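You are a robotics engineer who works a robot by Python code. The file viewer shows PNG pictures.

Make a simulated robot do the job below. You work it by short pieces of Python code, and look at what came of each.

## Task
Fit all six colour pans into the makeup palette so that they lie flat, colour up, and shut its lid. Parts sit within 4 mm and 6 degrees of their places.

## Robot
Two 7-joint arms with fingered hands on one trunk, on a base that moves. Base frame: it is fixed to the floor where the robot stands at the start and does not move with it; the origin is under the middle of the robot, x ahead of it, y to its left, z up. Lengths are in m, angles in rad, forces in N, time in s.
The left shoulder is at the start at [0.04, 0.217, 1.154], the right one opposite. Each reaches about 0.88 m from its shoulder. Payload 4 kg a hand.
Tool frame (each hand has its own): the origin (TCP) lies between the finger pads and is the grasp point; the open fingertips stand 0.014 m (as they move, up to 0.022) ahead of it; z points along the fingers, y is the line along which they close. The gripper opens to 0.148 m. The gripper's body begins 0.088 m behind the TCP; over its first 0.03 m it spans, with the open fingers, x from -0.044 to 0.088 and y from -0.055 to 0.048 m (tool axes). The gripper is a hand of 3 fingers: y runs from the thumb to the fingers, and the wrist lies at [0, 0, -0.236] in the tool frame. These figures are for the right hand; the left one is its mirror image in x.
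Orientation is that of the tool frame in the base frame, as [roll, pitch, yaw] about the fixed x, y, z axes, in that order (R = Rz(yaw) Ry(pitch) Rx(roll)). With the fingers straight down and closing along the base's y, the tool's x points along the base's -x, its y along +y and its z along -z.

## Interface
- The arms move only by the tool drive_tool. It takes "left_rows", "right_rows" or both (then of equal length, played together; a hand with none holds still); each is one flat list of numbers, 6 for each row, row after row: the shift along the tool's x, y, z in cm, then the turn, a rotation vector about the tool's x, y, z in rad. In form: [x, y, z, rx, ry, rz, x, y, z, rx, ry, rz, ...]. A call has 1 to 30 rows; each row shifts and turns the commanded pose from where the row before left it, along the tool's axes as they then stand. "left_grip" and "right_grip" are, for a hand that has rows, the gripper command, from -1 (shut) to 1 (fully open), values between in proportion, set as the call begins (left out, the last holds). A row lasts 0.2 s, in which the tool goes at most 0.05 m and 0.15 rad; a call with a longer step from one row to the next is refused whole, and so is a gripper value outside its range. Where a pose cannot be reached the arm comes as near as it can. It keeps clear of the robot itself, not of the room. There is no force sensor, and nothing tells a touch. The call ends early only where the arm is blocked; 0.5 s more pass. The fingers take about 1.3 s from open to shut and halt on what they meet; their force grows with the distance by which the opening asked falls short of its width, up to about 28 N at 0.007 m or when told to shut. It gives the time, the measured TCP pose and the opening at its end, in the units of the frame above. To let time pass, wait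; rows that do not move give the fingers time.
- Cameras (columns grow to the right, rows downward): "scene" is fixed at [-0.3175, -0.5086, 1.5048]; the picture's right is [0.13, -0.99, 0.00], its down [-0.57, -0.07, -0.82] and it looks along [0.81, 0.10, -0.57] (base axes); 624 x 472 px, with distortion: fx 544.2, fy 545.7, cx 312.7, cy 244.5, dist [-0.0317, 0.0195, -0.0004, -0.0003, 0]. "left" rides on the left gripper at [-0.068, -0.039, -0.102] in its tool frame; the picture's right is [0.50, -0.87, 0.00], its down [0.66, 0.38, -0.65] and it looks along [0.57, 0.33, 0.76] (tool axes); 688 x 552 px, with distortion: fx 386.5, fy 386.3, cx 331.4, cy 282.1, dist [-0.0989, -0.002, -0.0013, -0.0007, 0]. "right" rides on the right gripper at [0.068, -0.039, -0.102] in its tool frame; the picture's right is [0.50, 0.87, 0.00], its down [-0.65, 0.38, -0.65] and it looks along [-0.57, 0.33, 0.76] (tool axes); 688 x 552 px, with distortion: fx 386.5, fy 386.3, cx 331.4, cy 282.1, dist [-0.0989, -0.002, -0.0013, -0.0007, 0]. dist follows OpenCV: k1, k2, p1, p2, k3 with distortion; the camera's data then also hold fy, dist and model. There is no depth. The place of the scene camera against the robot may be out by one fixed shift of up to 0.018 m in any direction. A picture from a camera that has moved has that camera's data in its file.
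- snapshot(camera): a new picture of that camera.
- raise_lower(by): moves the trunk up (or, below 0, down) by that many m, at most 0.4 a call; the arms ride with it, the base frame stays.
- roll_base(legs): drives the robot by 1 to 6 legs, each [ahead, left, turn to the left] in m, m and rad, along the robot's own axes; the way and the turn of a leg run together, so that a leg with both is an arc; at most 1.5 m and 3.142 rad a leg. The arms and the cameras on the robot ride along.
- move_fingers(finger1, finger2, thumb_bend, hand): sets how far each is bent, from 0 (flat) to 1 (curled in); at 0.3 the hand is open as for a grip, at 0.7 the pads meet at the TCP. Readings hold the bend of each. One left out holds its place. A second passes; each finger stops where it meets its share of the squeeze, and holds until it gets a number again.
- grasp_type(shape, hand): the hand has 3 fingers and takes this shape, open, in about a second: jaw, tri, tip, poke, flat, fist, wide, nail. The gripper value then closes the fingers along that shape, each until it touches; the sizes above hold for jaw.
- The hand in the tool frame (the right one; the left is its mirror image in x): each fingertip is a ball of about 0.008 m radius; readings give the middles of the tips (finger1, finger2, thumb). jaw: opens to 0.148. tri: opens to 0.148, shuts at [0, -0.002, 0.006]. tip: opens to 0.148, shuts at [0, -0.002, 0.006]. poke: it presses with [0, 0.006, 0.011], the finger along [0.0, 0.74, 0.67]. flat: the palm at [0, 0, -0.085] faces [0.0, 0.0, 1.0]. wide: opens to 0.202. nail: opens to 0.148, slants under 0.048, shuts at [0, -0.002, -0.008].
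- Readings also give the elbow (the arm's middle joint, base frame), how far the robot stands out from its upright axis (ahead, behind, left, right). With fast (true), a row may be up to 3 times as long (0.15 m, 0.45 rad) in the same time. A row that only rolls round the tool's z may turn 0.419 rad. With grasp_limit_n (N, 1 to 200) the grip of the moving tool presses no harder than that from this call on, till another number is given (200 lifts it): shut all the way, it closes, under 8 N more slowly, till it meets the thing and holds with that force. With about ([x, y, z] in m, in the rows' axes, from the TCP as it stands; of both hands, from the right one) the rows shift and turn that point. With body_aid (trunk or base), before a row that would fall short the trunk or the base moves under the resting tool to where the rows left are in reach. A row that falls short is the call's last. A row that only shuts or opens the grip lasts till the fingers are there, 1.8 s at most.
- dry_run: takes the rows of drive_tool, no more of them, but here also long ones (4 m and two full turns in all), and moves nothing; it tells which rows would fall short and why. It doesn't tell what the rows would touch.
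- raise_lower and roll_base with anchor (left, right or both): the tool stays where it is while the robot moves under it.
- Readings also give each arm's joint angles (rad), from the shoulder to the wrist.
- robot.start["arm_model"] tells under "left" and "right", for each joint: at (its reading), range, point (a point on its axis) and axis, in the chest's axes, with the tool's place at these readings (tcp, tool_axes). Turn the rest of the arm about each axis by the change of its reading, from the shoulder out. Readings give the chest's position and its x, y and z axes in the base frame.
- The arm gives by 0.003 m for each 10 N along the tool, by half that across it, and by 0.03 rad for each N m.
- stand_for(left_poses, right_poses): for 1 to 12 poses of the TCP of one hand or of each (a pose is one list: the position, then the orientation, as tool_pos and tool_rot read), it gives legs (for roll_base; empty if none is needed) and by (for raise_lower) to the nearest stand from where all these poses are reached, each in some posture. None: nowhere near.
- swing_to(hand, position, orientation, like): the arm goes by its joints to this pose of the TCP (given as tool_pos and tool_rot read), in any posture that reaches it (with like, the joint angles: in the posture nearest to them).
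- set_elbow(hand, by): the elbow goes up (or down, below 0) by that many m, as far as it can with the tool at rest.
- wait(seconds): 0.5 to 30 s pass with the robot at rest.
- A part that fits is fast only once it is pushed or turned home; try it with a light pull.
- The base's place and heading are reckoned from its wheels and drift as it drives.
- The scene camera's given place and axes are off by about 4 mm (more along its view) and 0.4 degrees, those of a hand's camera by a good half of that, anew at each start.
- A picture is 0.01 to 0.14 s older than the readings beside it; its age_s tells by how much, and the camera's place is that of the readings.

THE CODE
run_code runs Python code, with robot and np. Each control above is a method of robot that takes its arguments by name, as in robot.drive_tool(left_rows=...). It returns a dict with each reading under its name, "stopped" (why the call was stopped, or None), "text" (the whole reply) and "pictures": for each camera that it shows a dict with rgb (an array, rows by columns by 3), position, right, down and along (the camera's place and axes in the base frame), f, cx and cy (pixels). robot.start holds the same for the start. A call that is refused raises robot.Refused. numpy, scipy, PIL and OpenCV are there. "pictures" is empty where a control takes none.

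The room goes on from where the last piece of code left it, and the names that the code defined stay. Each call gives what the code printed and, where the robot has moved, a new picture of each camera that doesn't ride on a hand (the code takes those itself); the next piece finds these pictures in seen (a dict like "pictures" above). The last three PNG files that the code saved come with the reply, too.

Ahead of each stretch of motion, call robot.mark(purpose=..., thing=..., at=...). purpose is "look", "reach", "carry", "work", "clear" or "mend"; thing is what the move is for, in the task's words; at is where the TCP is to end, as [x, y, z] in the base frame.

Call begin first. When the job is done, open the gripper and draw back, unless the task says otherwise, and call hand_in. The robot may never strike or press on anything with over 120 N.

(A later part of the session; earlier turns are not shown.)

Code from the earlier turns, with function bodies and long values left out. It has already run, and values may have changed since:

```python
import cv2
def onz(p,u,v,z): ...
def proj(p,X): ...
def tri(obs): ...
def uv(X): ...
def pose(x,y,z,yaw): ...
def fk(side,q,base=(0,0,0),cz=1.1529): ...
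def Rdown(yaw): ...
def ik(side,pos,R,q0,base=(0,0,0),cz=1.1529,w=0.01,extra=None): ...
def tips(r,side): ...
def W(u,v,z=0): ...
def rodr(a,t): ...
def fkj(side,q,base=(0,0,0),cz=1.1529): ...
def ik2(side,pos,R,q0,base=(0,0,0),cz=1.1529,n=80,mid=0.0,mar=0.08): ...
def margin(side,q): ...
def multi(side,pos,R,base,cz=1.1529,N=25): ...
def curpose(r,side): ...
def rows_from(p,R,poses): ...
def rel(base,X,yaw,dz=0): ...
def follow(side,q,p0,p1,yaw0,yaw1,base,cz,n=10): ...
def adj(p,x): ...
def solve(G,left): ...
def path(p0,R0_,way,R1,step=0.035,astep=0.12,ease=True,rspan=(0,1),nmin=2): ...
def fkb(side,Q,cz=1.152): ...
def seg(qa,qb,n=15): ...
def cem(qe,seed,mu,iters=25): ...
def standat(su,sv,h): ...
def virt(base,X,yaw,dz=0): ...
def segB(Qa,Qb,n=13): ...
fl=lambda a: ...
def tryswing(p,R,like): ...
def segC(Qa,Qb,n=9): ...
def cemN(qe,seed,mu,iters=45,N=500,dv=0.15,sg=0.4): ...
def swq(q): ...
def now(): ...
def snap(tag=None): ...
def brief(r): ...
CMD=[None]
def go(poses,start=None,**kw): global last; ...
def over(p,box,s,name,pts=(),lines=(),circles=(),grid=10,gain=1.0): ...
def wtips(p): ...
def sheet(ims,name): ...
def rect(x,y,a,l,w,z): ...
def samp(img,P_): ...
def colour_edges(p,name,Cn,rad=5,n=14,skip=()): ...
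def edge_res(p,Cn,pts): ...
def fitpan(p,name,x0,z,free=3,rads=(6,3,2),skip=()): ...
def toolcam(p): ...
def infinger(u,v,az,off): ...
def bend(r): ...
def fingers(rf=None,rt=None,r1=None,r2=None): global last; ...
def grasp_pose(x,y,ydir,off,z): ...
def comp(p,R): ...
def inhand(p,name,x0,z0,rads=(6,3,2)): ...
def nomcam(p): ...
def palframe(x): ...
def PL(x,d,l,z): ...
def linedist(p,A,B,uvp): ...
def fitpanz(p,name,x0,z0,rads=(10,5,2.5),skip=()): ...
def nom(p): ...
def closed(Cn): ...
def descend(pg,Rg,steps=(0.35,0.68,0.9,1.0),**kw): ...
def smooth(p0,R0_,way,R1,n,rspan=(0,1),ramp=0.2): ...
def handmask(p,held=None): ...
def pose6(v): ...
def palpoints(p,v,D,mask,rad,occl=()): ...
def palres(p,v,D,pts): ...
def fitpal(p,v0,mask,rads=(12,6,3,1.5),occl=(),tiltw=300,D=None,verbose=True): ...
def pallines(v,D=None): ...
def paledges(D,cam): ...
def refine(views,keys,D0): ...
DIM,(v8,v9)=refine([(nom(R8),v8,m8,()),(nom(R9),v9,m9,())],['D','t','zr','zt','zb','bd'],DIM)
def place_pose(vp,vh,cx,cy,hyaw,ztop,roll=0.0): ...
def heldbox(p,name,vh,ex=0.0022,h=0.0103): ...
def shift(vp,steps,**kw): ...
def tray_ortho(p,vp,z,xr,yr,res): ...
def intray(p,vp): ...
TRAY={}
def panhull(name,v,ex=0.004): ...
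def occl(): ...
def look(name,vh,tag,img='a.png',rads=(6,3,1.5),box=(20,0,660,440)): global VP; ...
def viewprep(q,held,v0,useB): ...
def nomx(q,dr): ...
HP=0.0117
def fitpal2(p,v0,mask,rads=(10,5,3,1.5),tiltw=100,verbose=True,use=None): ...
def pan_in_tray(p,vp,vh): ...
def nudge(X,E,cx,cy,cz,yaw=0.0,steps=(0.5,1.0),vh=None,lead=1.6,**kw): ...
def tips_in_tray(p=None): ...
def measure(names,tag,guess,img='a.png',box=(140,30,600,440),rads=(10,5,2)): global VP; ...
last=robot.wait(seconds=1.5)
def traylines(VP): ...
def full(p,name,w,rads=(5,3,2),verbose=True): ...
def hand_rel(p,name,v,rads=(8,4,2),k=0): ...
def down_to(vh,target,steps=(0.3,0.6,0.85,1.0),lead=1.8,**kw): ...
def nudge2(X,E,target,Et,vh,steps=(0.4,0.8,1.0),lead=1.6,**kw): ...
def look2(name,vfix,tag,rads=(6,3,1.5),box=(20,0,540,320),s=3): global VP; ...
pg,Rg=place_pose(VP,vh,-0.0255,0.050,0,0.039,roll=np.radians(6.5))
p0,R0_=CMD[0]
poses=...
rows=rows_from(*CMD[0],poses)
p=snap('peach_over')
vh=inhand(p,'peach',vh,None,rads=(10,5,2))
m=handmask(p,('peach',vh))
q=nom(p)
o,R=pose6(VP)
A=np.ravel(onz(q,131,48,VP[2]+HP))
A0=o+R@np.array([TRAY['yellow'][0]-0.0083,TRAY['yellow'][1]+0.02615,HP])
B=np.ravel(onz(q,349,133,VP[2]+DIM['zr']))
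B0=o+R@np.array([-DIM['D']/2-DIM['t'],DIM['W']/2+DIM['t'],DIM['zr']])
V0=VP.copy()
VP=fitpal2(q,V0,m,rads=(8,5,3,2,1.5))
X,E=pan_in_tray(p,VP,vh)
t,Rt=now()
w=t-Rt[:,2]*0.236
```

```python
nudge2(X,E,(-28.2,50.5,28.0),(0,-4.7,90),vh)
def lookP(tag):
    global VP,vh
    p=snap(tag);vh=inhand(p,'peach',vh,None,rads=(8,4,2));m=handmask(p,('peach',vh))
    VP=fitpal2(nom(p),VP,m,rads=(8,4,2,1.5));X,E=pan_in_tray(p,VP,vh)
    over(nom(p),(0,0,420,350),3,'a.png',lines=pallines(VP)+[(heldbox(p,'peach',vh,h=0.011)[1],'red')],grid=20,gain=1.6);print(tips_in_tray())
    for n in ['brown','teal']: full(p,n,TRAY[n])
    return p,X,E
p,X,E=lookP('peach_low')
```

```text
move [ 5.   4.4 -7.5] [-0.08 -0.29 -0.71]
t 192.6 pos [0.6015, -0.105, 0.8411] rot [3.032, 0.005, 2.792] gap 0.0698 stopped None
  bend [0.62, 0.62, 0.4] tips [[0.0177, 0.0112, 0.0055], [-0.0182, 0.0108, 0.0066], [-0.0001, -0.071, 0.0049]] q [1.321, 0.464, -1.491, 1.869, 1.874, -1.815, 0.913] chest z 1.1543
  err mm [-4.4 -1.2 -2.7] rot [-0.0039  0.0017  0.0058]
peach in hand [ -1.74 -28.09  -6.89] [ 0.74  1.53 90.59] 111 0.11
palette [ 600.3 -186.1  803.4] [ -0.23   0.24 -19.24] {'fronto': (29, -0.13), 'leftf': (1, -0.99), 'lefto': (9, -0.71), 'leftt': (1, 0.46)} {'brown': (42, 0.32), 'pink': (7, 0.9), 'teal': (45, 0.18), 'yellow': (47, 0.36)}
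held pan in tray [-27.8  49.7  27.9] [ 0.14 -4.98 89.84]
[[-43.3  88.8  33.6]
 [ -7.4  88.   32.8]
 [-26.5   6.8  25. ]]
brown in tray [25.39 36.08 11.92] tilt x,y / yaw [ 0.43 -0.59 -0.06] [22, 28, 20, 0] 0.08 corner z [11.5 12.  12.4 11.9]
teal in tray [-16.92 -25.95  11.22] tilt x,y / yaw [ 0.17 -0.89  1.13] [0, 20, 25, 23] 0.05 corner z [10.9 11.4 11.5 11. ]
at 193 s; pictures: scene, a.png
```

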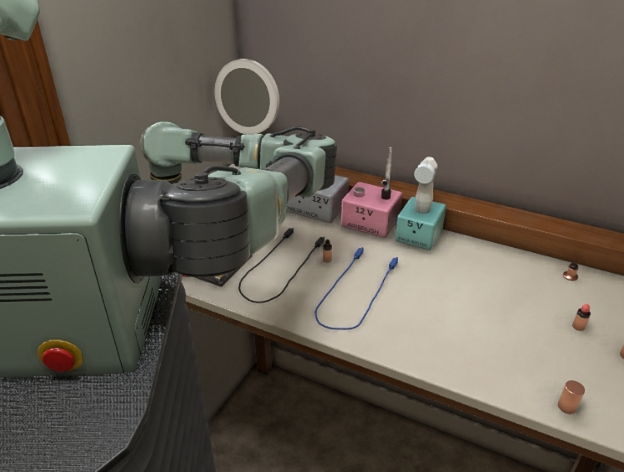

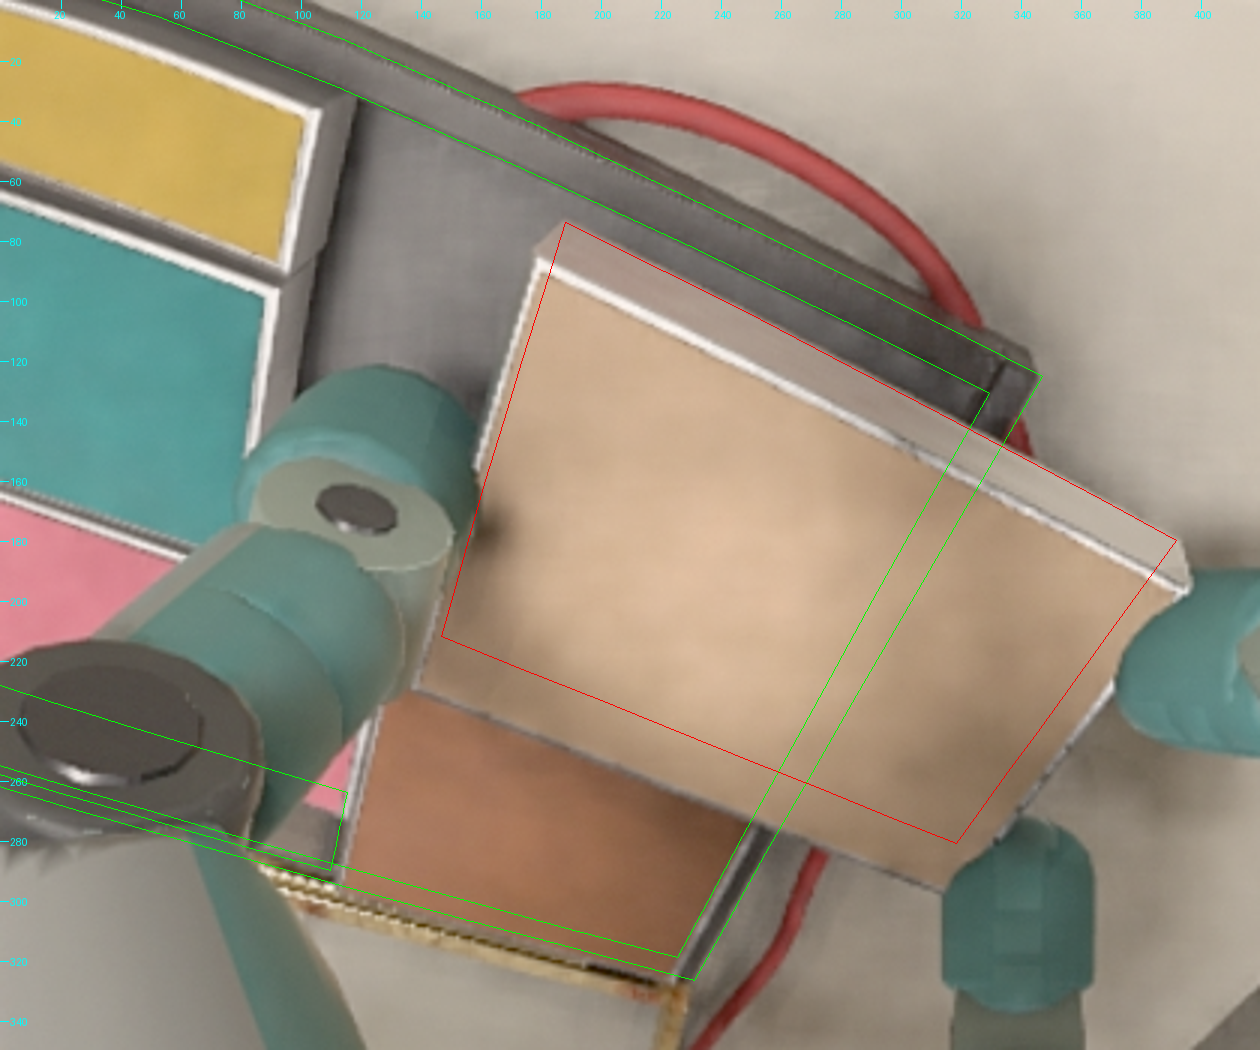

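```python
nudge2(X,E,(-27.6,50.0,21.3),np.degrees(E),vh,steps=(0.25,0.6,0.9,1.0),lead=4)
p,X,E=lookP('peach_low2')
```

```text
move [ 0.2  0.2 -6.6] [0. 0. 0.]
t 193.8 pos [0.6008, -0.1061, 0.833] rot [3.033, 0.005, 2.793] gap 0.0698 stopped None
  bend [0.62, 0.62, 0.4] tips [[0.0177, 0.0112, 0.0055], [-0.0182, 0.0108, 0.0066], [-0.0001, -0.071, 0.0049]] q [1.307, 0.463, -1.492, 1.862, 1.854, -1.808, 0.904] chest z 1.1543
  err mm [-5.3 -2.5 -4.2] rot [-0.0049  0.0021  0.0068]
peach in hand [ -1.73 -28.07  -6.89] [ 0.71  1.59 90.59] 111 0.12
palette [ 599.7 -187.5  802.5] [ -0.14   0.29 -19.18] {'fronto': (31, -0.08), 'lefto': (3, -1.01)} {'brown': (44, 0.2), 'pink': (5, 0.78), 'teal': (37, 0.09), 'yellow': (43, 0.36)}
held pan in tray [-27.9  50.1  20.6] [ 0.06 -4.77 89.84]
[[-43.3  89.2  26.1]
 [ -7.4  88.4  25.4]
 [-26.6   7.2  17.8]]
brown in tray [28.29 36.03 11.93] tilt x,y / yaw [ 0.25  4.44 -0.57] [25, 28, 24, 21] 0.26 corner z [13.8  9.9 10.1 14. ]
teal in tray [-18.35 -25.29  13.45] tilt x,y / yaw [-0.39  0.66  0.81] [0, 15, 24, 19] 0.06 corner z [13.7 13.4 13.2 13.5]
at 194 s; pictures: scene, a.png
```

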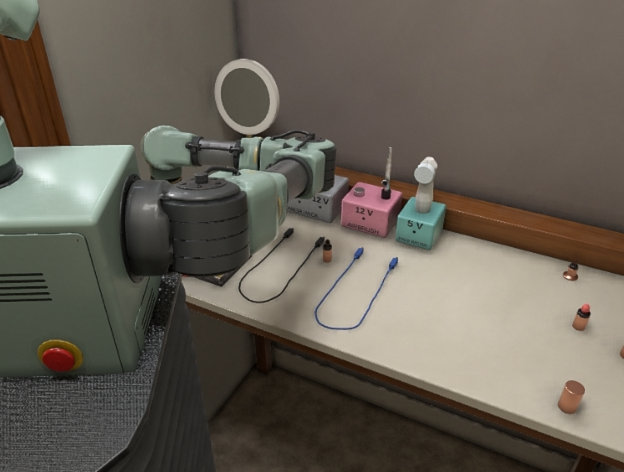

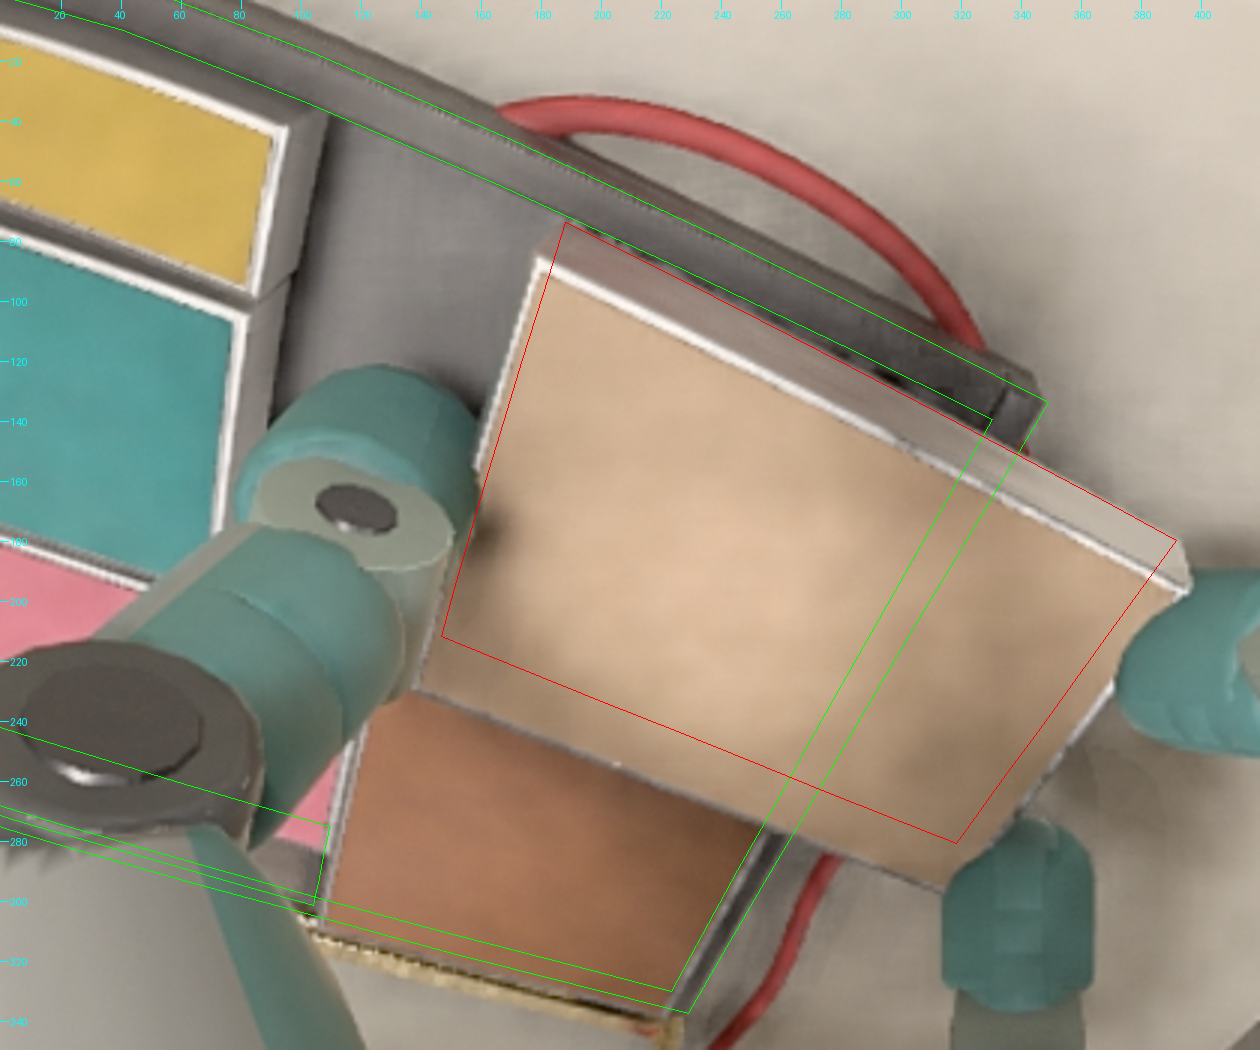

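```python
shift(VP,[(1.0,0.2,0),(1.2,0.3,-1.2),(1.2,0.3,-2.8),(1.2,0.3,-3.6)])
p,X,E=lookP('peach_in')
```

```text
t 195.0 pos [0.6026, -0.1059, 0.8288] rot [3.034, 0.005, 2.79] gap 0.0698 stopped None
  bend [0.62, 0.62, 0.4] tips [[0.0177, 0.0112, 0.0055], [-0.0182, 0.0108, 0.0066], [-0.0001, -0.071, 0.0049]] q [1.3, 0.461, -1.492, 1.855, 1.847, -1.805, 0.895] chest z 1.1543
  err mm [-4.8 -2.2 -4.8] rot [-0.0058  0.0024  0.0038]
peach in hand [ -1.74 -28.08  -6.89] [ 0.69  1.59 90.6 ] 111 0.12
palette [ 600.  -187.4  801.6] [ -0.19   0.18 -19.35] {'fronto': (30, -0.01), 'lefto': (1, -0.99)} {'brown': (44, 0.09), 'pink': (5, 0.79), 'teal': (35, 0.09), 'yellow': (42, 0.37)}
held pan in tray [-26.6  50.5  17.4] [ 0.16 -4.76 89.84]
[[-42.1  89.6  23. ]
 [ -6.2  88.9  22.2]
 [-25.4   7.6  14.7]]
brown in tray [27.63 36.   11.7 ] tilt x,y / yaw [ 0.32  2.64 -0.32] [26, 28, 25, 22] 0.19 corner z [12.7 10.4 10.7 13. ]
teal in tray [-18.85 -25.06  14.21] tilt x,y / yaw [-1.07  1.33  0.46] [0, 14, 25, 17] 0.06 corner z [14.9 14.1 13.5 14.3]
at 195 s; pictures: scene, a.png
```

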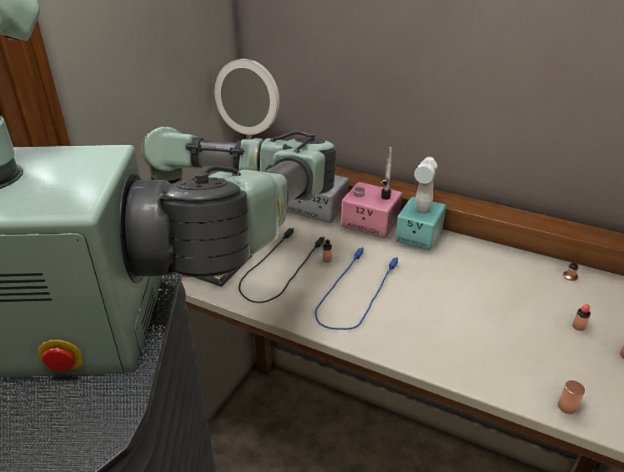

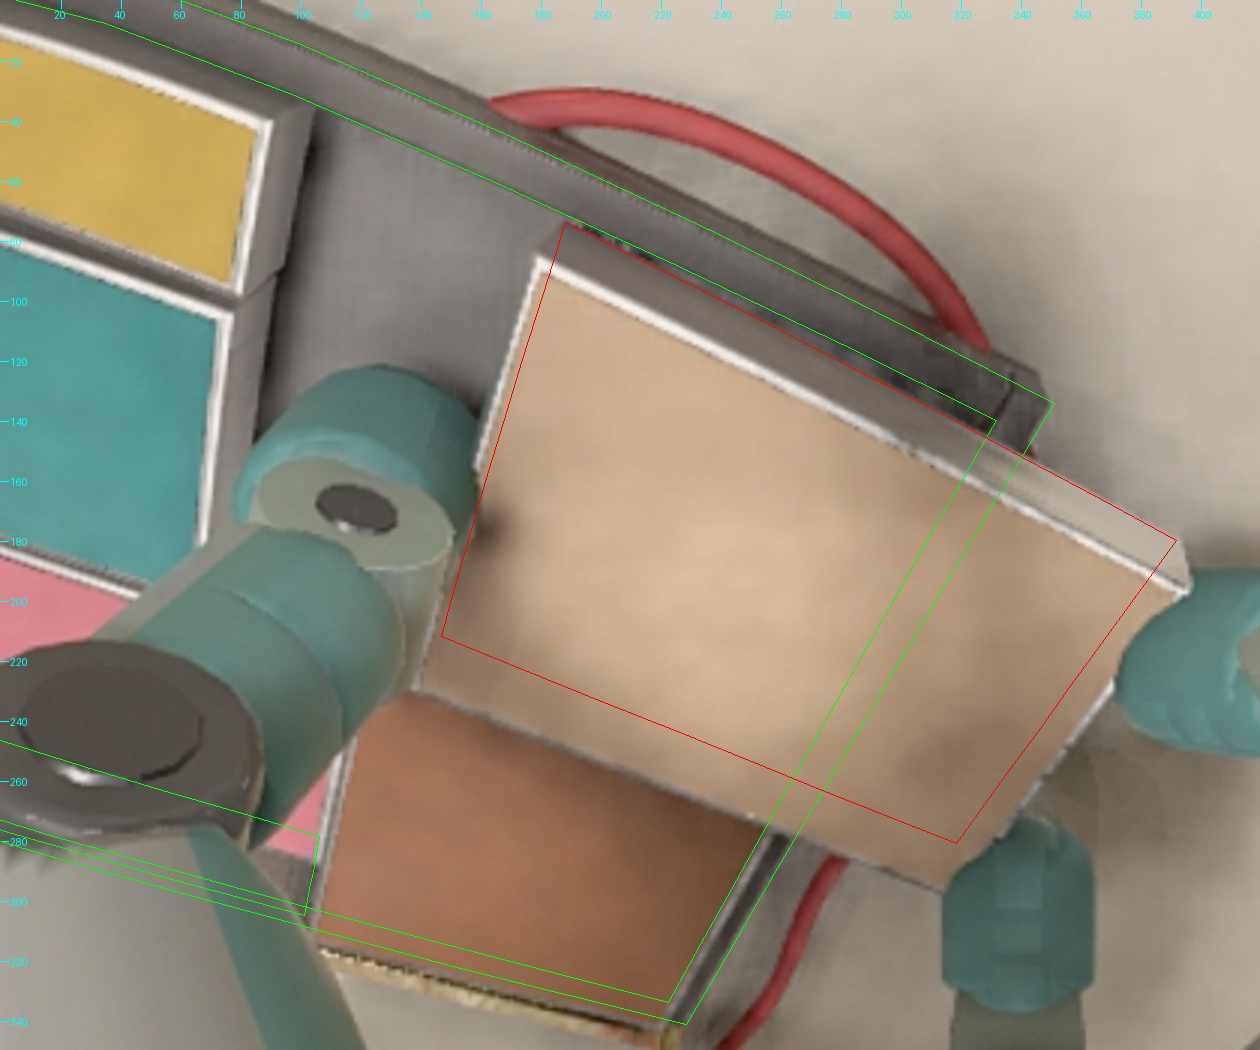

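```python
robot.mark(purpose='work',thing='peach colour pan',at=[float(c) for c in now()[0]])
fingers(rt=0.078)
p=snap('peach_rel');vh=inhand(p,'peach',vh,None,rads=(14,8,4,2));m=handmask(p,('peach',vh))
VP=fitpal2(nom(p),VP,m,rads=(8,4,2,1.5));X,E=pan_in_tray(p,VP,vh)
over(nom(p),(0,0,420,350),3,'a.png',lines=pallines(VP)+[(heldbox(p,'peach',vh,h=0.011)[1],'red')],grid=20,gain=1.6);print(tips_in_tray())
```

```text
t 196.4 pos [0.6019, -0.1047, 0.8292] rot [3.032, 0.006, 2.793] gap 0.0858 stopped None
  bend [0.62, 0.66, 0.33] tips [[0.0167, 0.014, 0.0065], [-0.018, 0.0034, 0.0051], [0.0, -0.0852, 0.0038]] q [1.3, 0.459, -1.491, 1.854, 1.845, -1.803, 0.895] chest z 1.1543
peach in hand [  6.35 -16.42 -27.67] [-35.12   0.83  90.16] 52 0.14
palette [ 599.  -187.3  802.4] [ -0.49   0.06 -19.38] {'fronto': (29, -0.03), 'lefto': (6, -0.92)} {'brown': (51, 0.12), 'teal': (16, 0.32), 'yellow': (39, 0.29)}
held pan in tray [-18.3  65.5  -1.9] [-35.54  -5.94  89.61]
[[-41.2  93.5  22.6]
 [ -6.6  82.4  22.9]
 [-25.5  -5.5  13.7]]
at 196 s; pictures: scene, a.png
```

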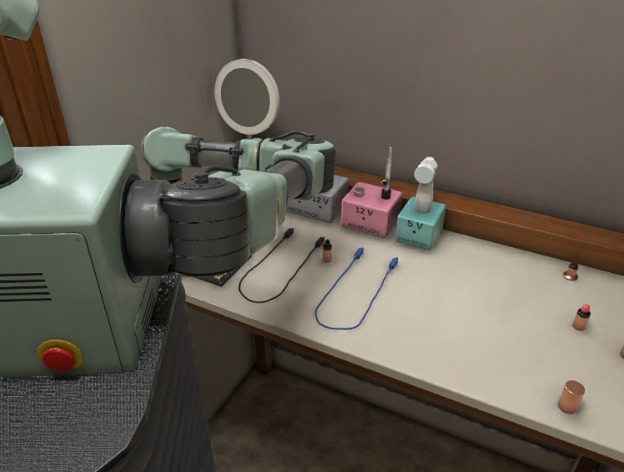

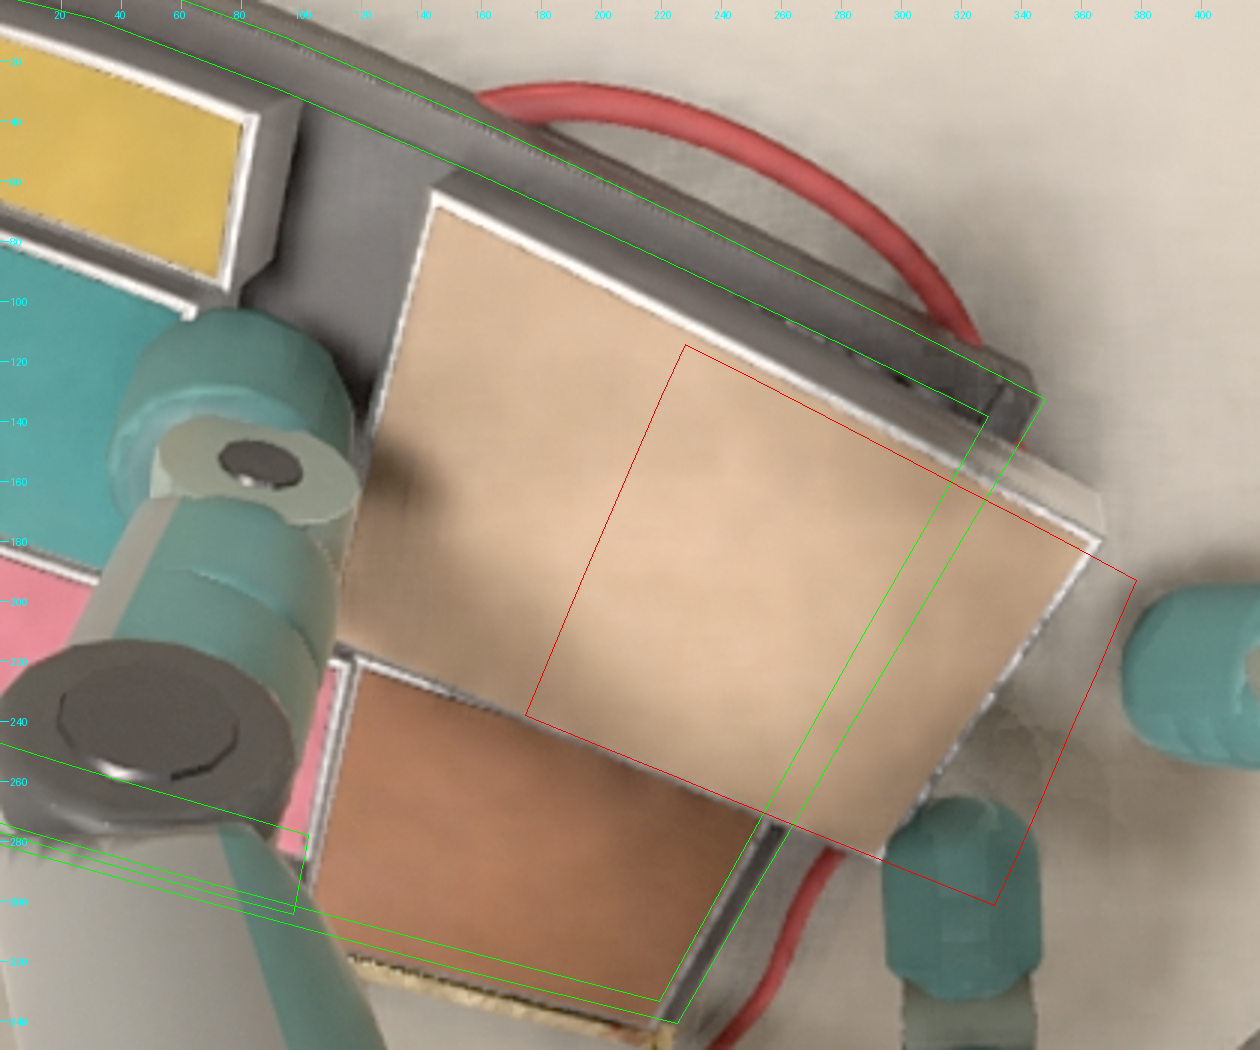

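```python
vh=inhand(p,'peach',[-0.0017,-0.039,-0.010,0.01,0.02,np.pi/2],None,rads=(14,8,4,2));m=handmask(p,('peach',vh))
TRAY['teal'][1]=-0.028
VP=fitpal2(nom(p),VP,m,rads=(8,4,2,1.5),use=['brown','yellow','pink']);X,E=pan_in_tray(p,VP,vh)
over(nom(p),(0,0,420,350),3,'a.png',lines=pallines(VP)+[(l,'red') for l in heldbox(p,'peach',vh,h=0.011)]+traylines(VP),grid=20,gain=1.6);print(tips_in_tray())
```

```text
peach in hand [ -1.82 -38.79  -8.35] [ 0.17  1.33 89.91] 111 0.13
palette [ 599.1 -187.3  802. ] [ -0.13   0.07 -19.29] {'fronto': (29, 0.0), 'lefto': (4, -1.03)} {'brown': (44, 0.12), 'yellow': (39, 0.22)}
held pan in tray [-26.8  41.2  14.7] [-0.23 -5.08 89.26]
[[-41.1  93.6  22.3]
 [ -6.6  82.5  22.7]
 [-25.6  -5.4  14. ]]
at 196 s; pictures: a.png
```

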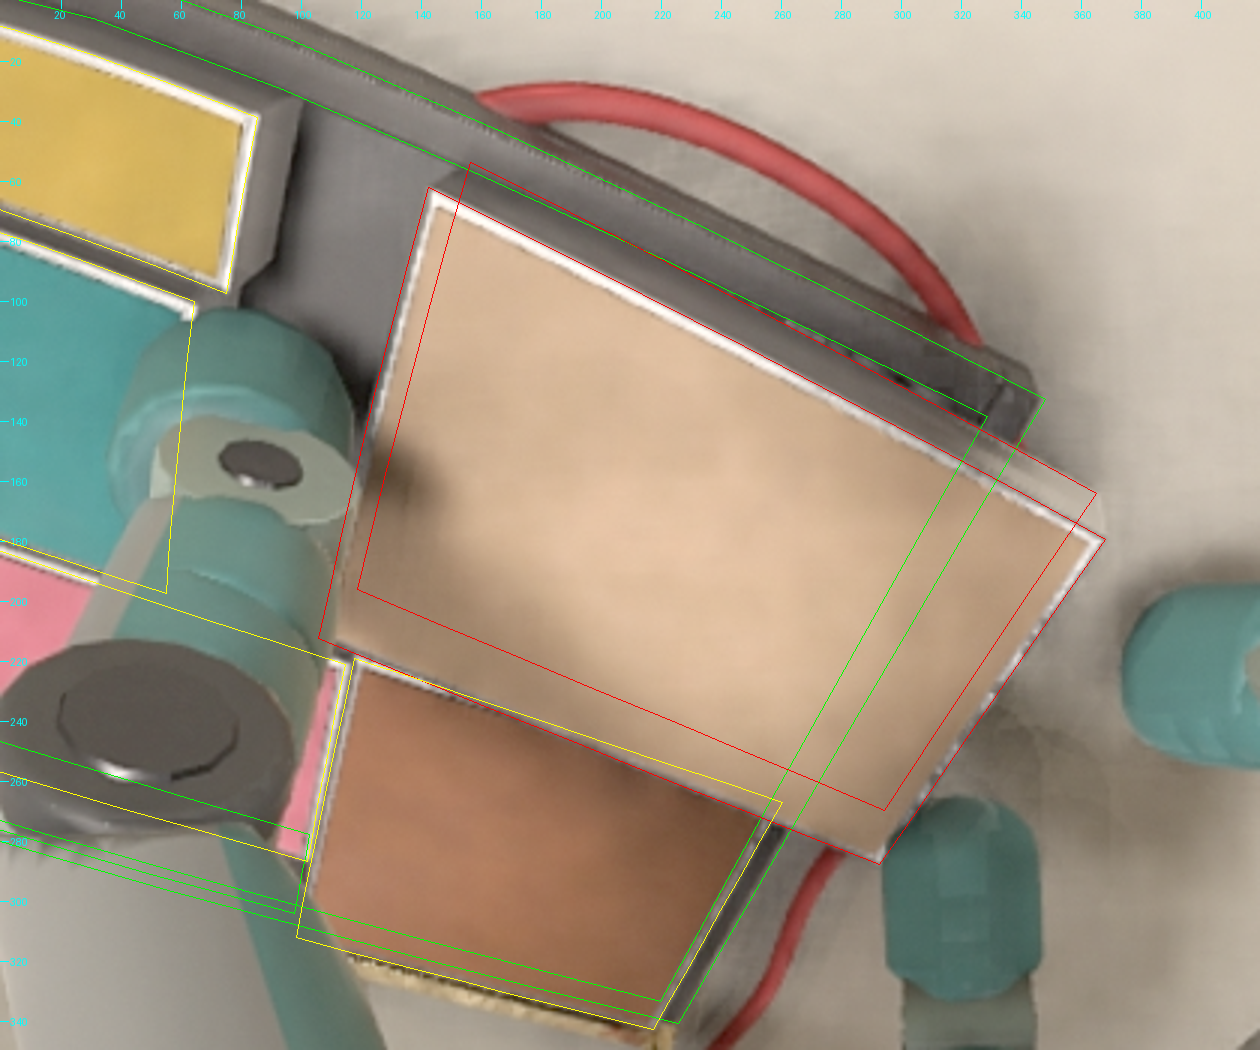

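```python
pc,Rcm=CMD[0];o,Rp=pose6(VP);ax=rodr([0,0,1],VP[5])@np.array([1,0,0]);Rz=rodr([0,0,1],VP[5])
piv=np.array([0,0.0105,0.006]);c=Rcm@piv;poses=[]
for s,dz in [(0.2,0.5),(0.5,0),(0.8,-1.8),(1.0,-3.5)]:
    Rd=rodr(ax,np.radians(-9.3*s));poses.append((pc+c-Rd@c+Rz@np.array([0,0.0008,dz/1000]),Rd@Rcm))
print(robot.dry_run(right_rows=rows_from(*CMD[0],poses))['text'])
robot.mark(purpose='work',thing='peach colour pan',at=[float(c_) for c_ in poses[-1][0]+Rz@np.array([0,-0.018,0])])
go(poses)
def lookP2(tag,w):
    global VP
    p=snap(tag);o,R=pose6(VP);m=handmask(p)
    cv2.fillConvexPoly(m,cv2.convexHull(proj(nom(p),np.r_[rect(w[0],w[1],w[2],0.080,0.057,0.019),rect(w[0],w[1],w[2],0.080,0.057,0.003)]@R.T+o).astype('i4')),1)
    VP=fitpal2(nom(p),VP,m,rads=(8,4,2,1.5),use=['brown','yellow','pink','purple'])
    v=full(p,'peach',w,rads=(14,8,4,2));print(tips_in_tray())
    over(nom(p),(0,0,460,380),3,'a.png',lines=pallines(VP),grid=20,gain=1.6)
    return p,v
p,v=lookP2('peach_rock',[-0.0268,0.0412,np.pi/2,0.0147])
```

```text
every row is in reach
right fingertips at the last pose, as now bent (base frame): [[0.592, -0.085, 0.82], [0.621, -0.107, 0.822], [0.574, -0.183, 0.828]]
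t 197.9 pos [0.6025, -0.1047, 0.827] rot [-3.083, 0.007, 2.792] gap 0.0822 stopped None
  bend [0.63, 0.66, 0.32] tips [[0.0179, 0.011, 0.0065], [-0.0163, 0.0027, 0.0053], [0.0006, -0.0849, 0.0047]] q [1.379, 0.356, -1.59, 1.723, 2.0, -1.908, 0.935] chest z 1.1543
  err mm [-5.4 -2.6 -4.8] rot [-0.0091  0.0047  0.0047]
palette [ 597.  -192.9  801.3] [ -0.15  -0.25 -16.82] {'fronto': (22, 1.03), 'lefto': (18, -0.55)} {'brown': (42, 0.23), 'pink': (5, 0.49), 'yellow': (40, 0.41)}
peach in tray [-27.    40.86  15.47] tilt x,y / yaw [ 5.21  0.17 89.66] [27, 28, 28, 19] 0.09 corner z [12.3 18.5 18.6 12.5]
[[-37.5  97.6  18.8]
 [ -3.8  87.5  20.6]
 [-25.6   1.1  26.1]]
at 198 s; pictures: scene, a.png
```

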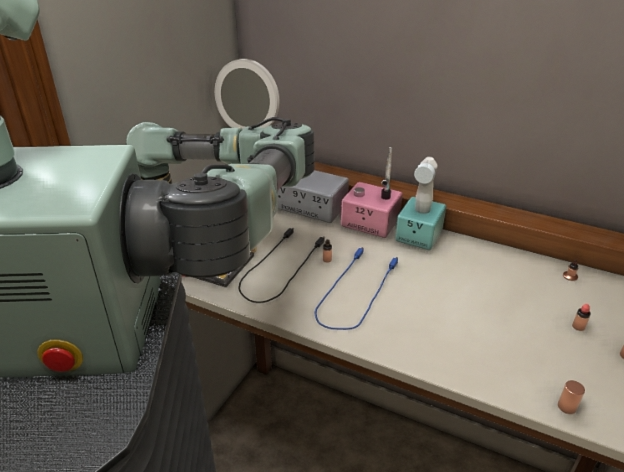

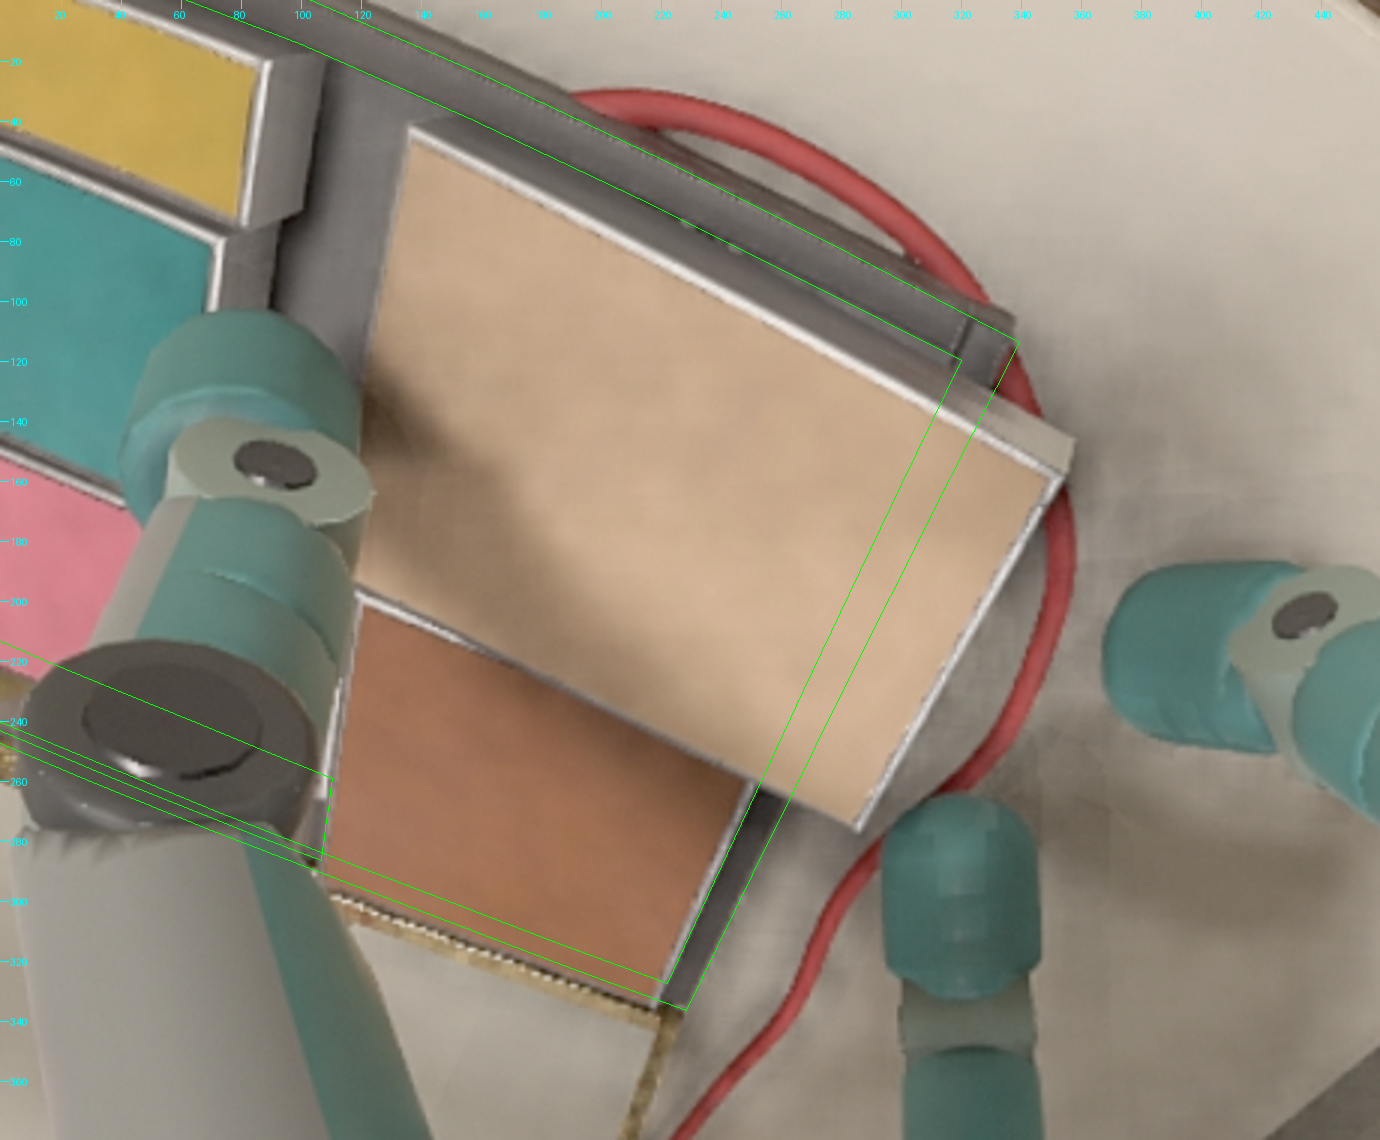

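```python
fingers(rf=0.0205)
p,v=lookP2('peach_even',[v[0],v[1],v[5],v[2]])
```

```text
t 198.7 pos [0.6026, -0.1043, 0.8271] rot [-3.084, 0.007, 2.794] gap 0.0823 stopped None
  bend [0.63, 0.63, 0.32] tips [[0.0179, 0.011, 0.0065], [-0.0184, 0.0099, 0.0061], [0.0006, -0.0849, 0.0047]] q [1.377, 0.356, -1.59, 1.723, 2.0, -1.908, 0.935] chest z 1.1543
palette [ 597.3 -193.   801.1] [ -0.13  -0.45 -16.61] {'fronto': (22, 0.98), 'lefto': (20, -0.72)} {'brown': (44, 0.23), 'pink': (5, 0.35), 'yellow': (39, 0.34)}
peach in tray [-27.01  41.01  15.8 ] tilt x,y / yaw [ 5.24  0.37 89.55] [27, 28, 28, 20] 0.09 corner z [12.5 18.7 19.1 12.9]
[[-37.4  98.1  19.3]
 [ -1.2  95.   19.7]
 [-25.6   1.6  26.4]]
at 199 s; pictures: scene, a.png
```

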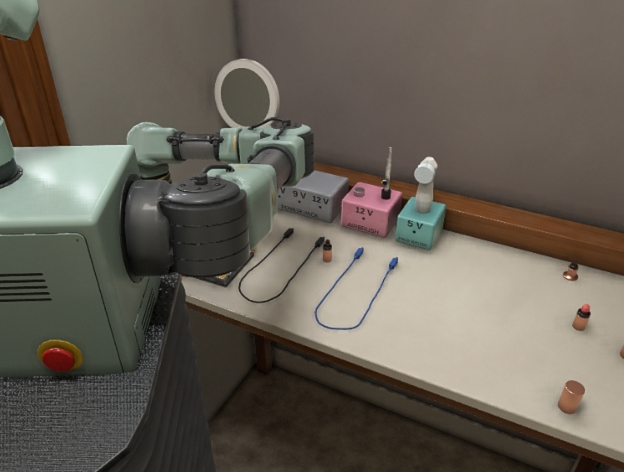

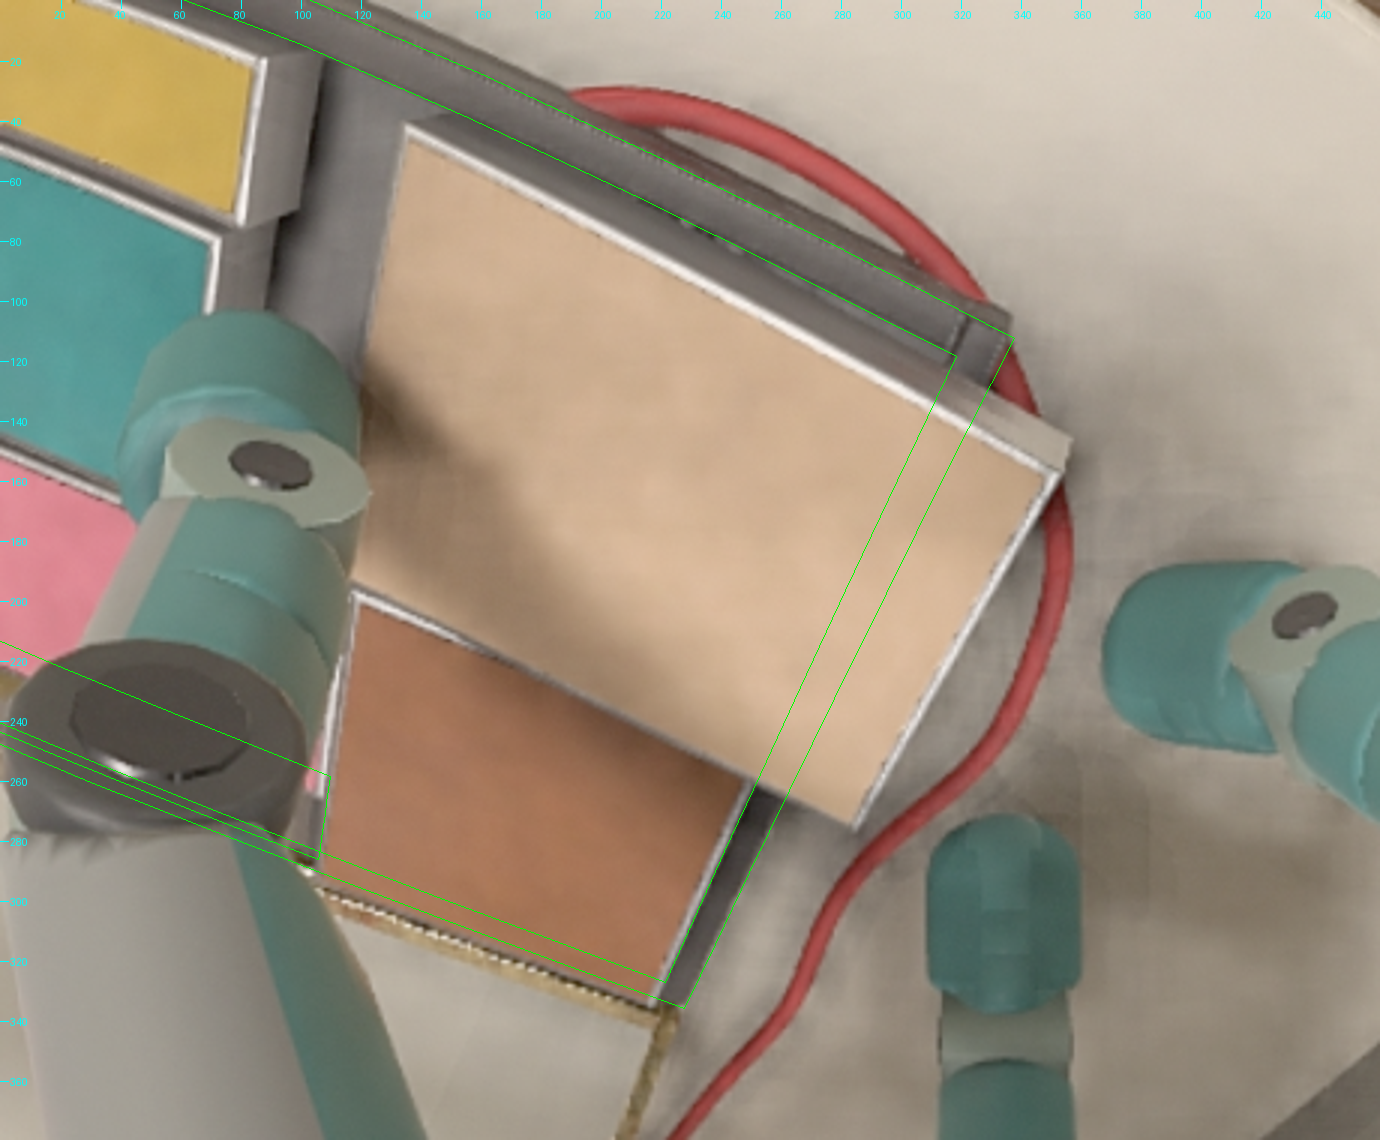

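```python
pc,Rcm=CMD[0];Rz=rodr([0,0,1],VP[5]);c=Rcm@piv;poses=[]
for h,dy in [(0.35,-2.5),(0.8,-7.5),(1,-12.5),(1,-17),(1,-21),(1,-24)]:
    Rd=rodr([0,0,1],np.radians(3.3*h));poses.append((pc+c-Rd@c+Rz@np.array([-7.5*h,dy,-0.5*h])/1000,Rd@Rcm))
go(poses)
p,v=lookP2('peach_push',[-0.027,0.0315,v[5],0.0148])
```

```text
t 200.3 pos [0.5895, -0.1237, 0.8293] rot [-3.082, 0.005, 2.846] gap 0.0823 stopped None
  bend [0.63, 0.63, 0.32] tips [[0.0179, 0.011, 0.0065], [-0.0184, 0.0099, 0.0061], [0.0006, -0.0849, 0.0047]] q [1.372, 0.414, -1.581, 1.822, 2.007, -1.932, 0.934] chest z 1.152
  err mm [-4.9 -0.6 -2. ] rot [-0.0097  0.0063  0.0011]
palette [ 596.5 -192.5  803.6] [ -0.51   0.06 -16.64] {'fronto': (34, 0.02), 'lefto': (11, -0.93)} {'brown': (77, 0.12), 'pink': (21, 0.71), 'purple': (27, 0.38), 'yellow': (54, 0.29)}
peach in tray [-26.64  31.33  14.17] tilt x,y / yaw [ 4.58 -0.02 89.16] [28, 28, 28, 28] 0.11 corner z [11.4 16.9 16.9 11.5]
[[-44.2  74.4  19. ]
 [ -7.9  73.1  19.7]
 [-27.5 -21.4  25.8]]
at 200 s; pictures: scene, a.png
```

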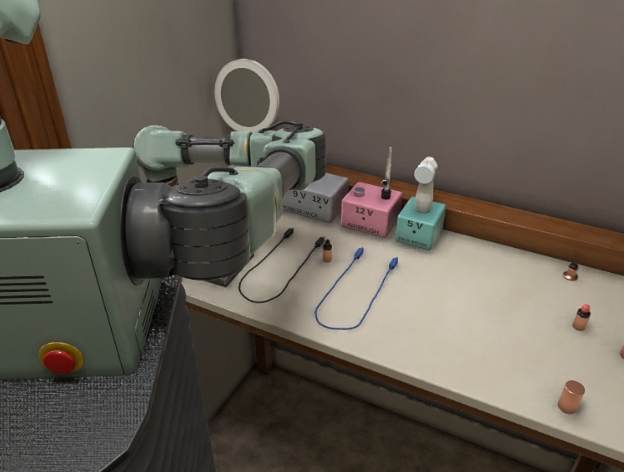

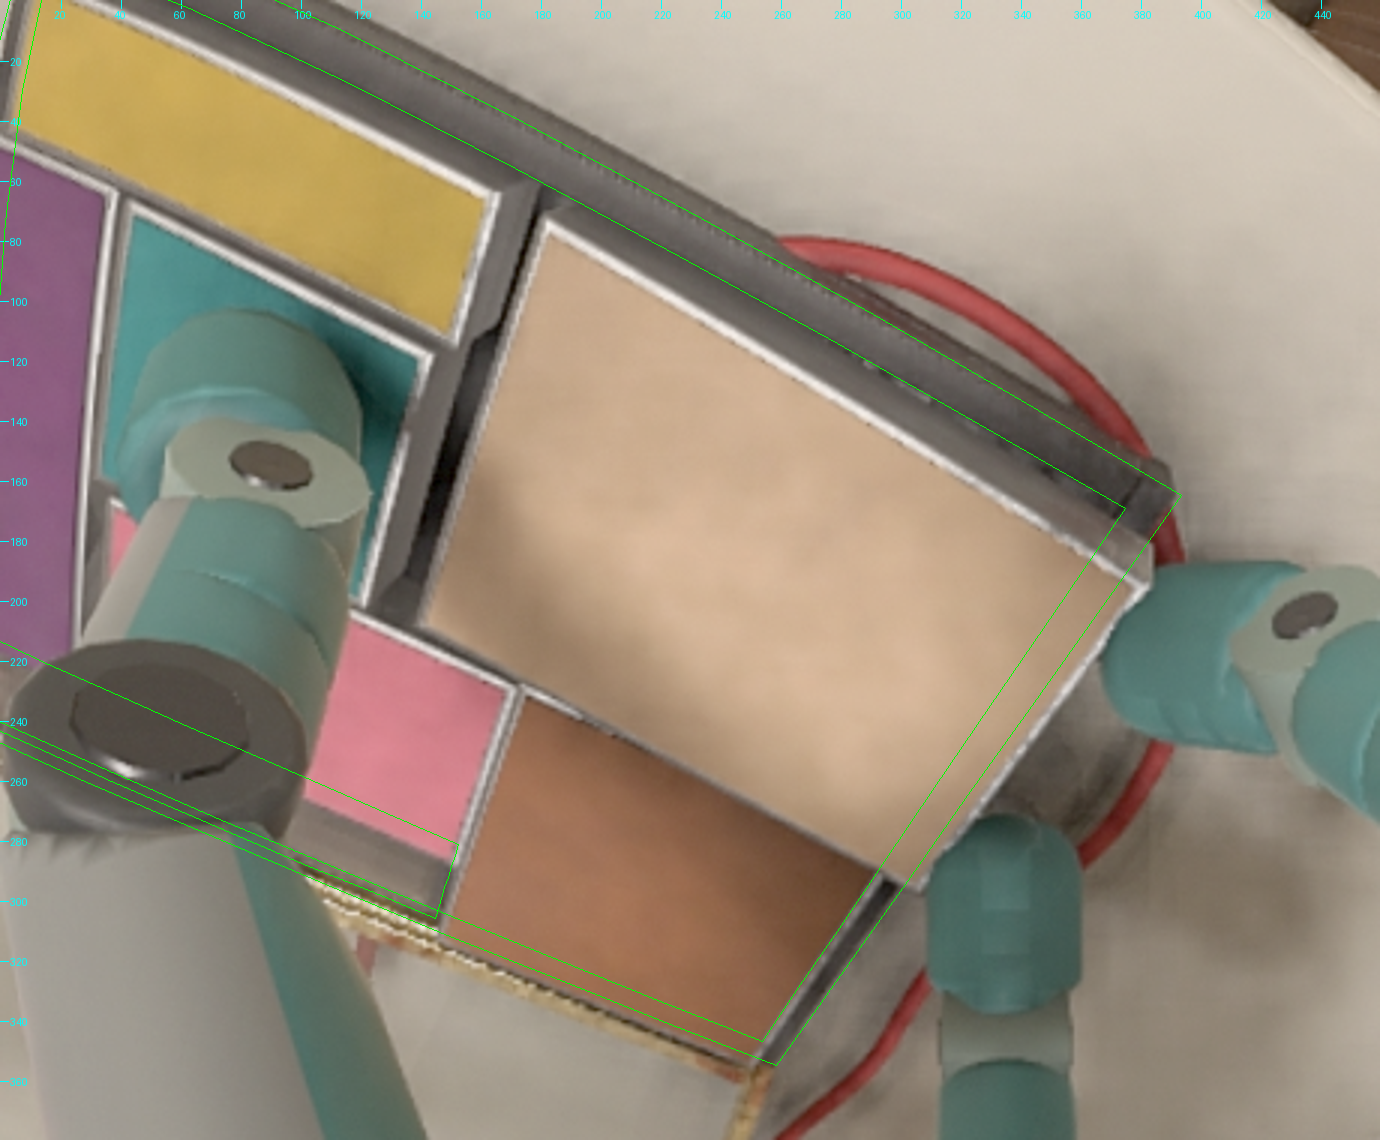

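```python
shift(VP,[(0,-2,0),(0,-4.2,0),(0,-5.6,0)])
p,v=lookP2('peach_push2',[-0.0268,0.0262,v[5],0.0125])
```

```text
t 201.3 pos [0.5876, -0.1298, 0.8276] rot [-3.082, 0.005, 2.846] gap 0.0823 stopped None
  bend [0.63, 0.63, 0.32] tips [[0.0179, 0.011, 0.0065], [-0.0184, 0.0099, 0.0061], [0.0006, -0.0849, 0.0047]] q [1.372, 0.429, -1.583, 1.84, 2.004, -1.93, 0.935] chest z 1.152
  err mm [-5.2 -1.3 -3.7] rot [-0.0097  0.0063  0.0011]
palette [ 595.9 -193.   803.2] [ -0.07   0.87 -16.6 ] {'fronto': (38, 0.06)} {'brown': (73, 0.19), 'pink': (23, 0.73), 'purple': (23, 0.55), 'yellow': (63, 0.38)}
peach in tray [-26.53  26.43  10.24] tilt x,y / yaw [-0.02 -1.04 90.24] [28, 28, 28, 28] 0.06 corner z [10.7 10.7  9.8  9.8]
[[-44.1  68.8  16.6]
 [ -7.8  67.5  17.8]
 [-27.5 -26.9  24.3]]
at 201 s; pictures: scene, a.png
```

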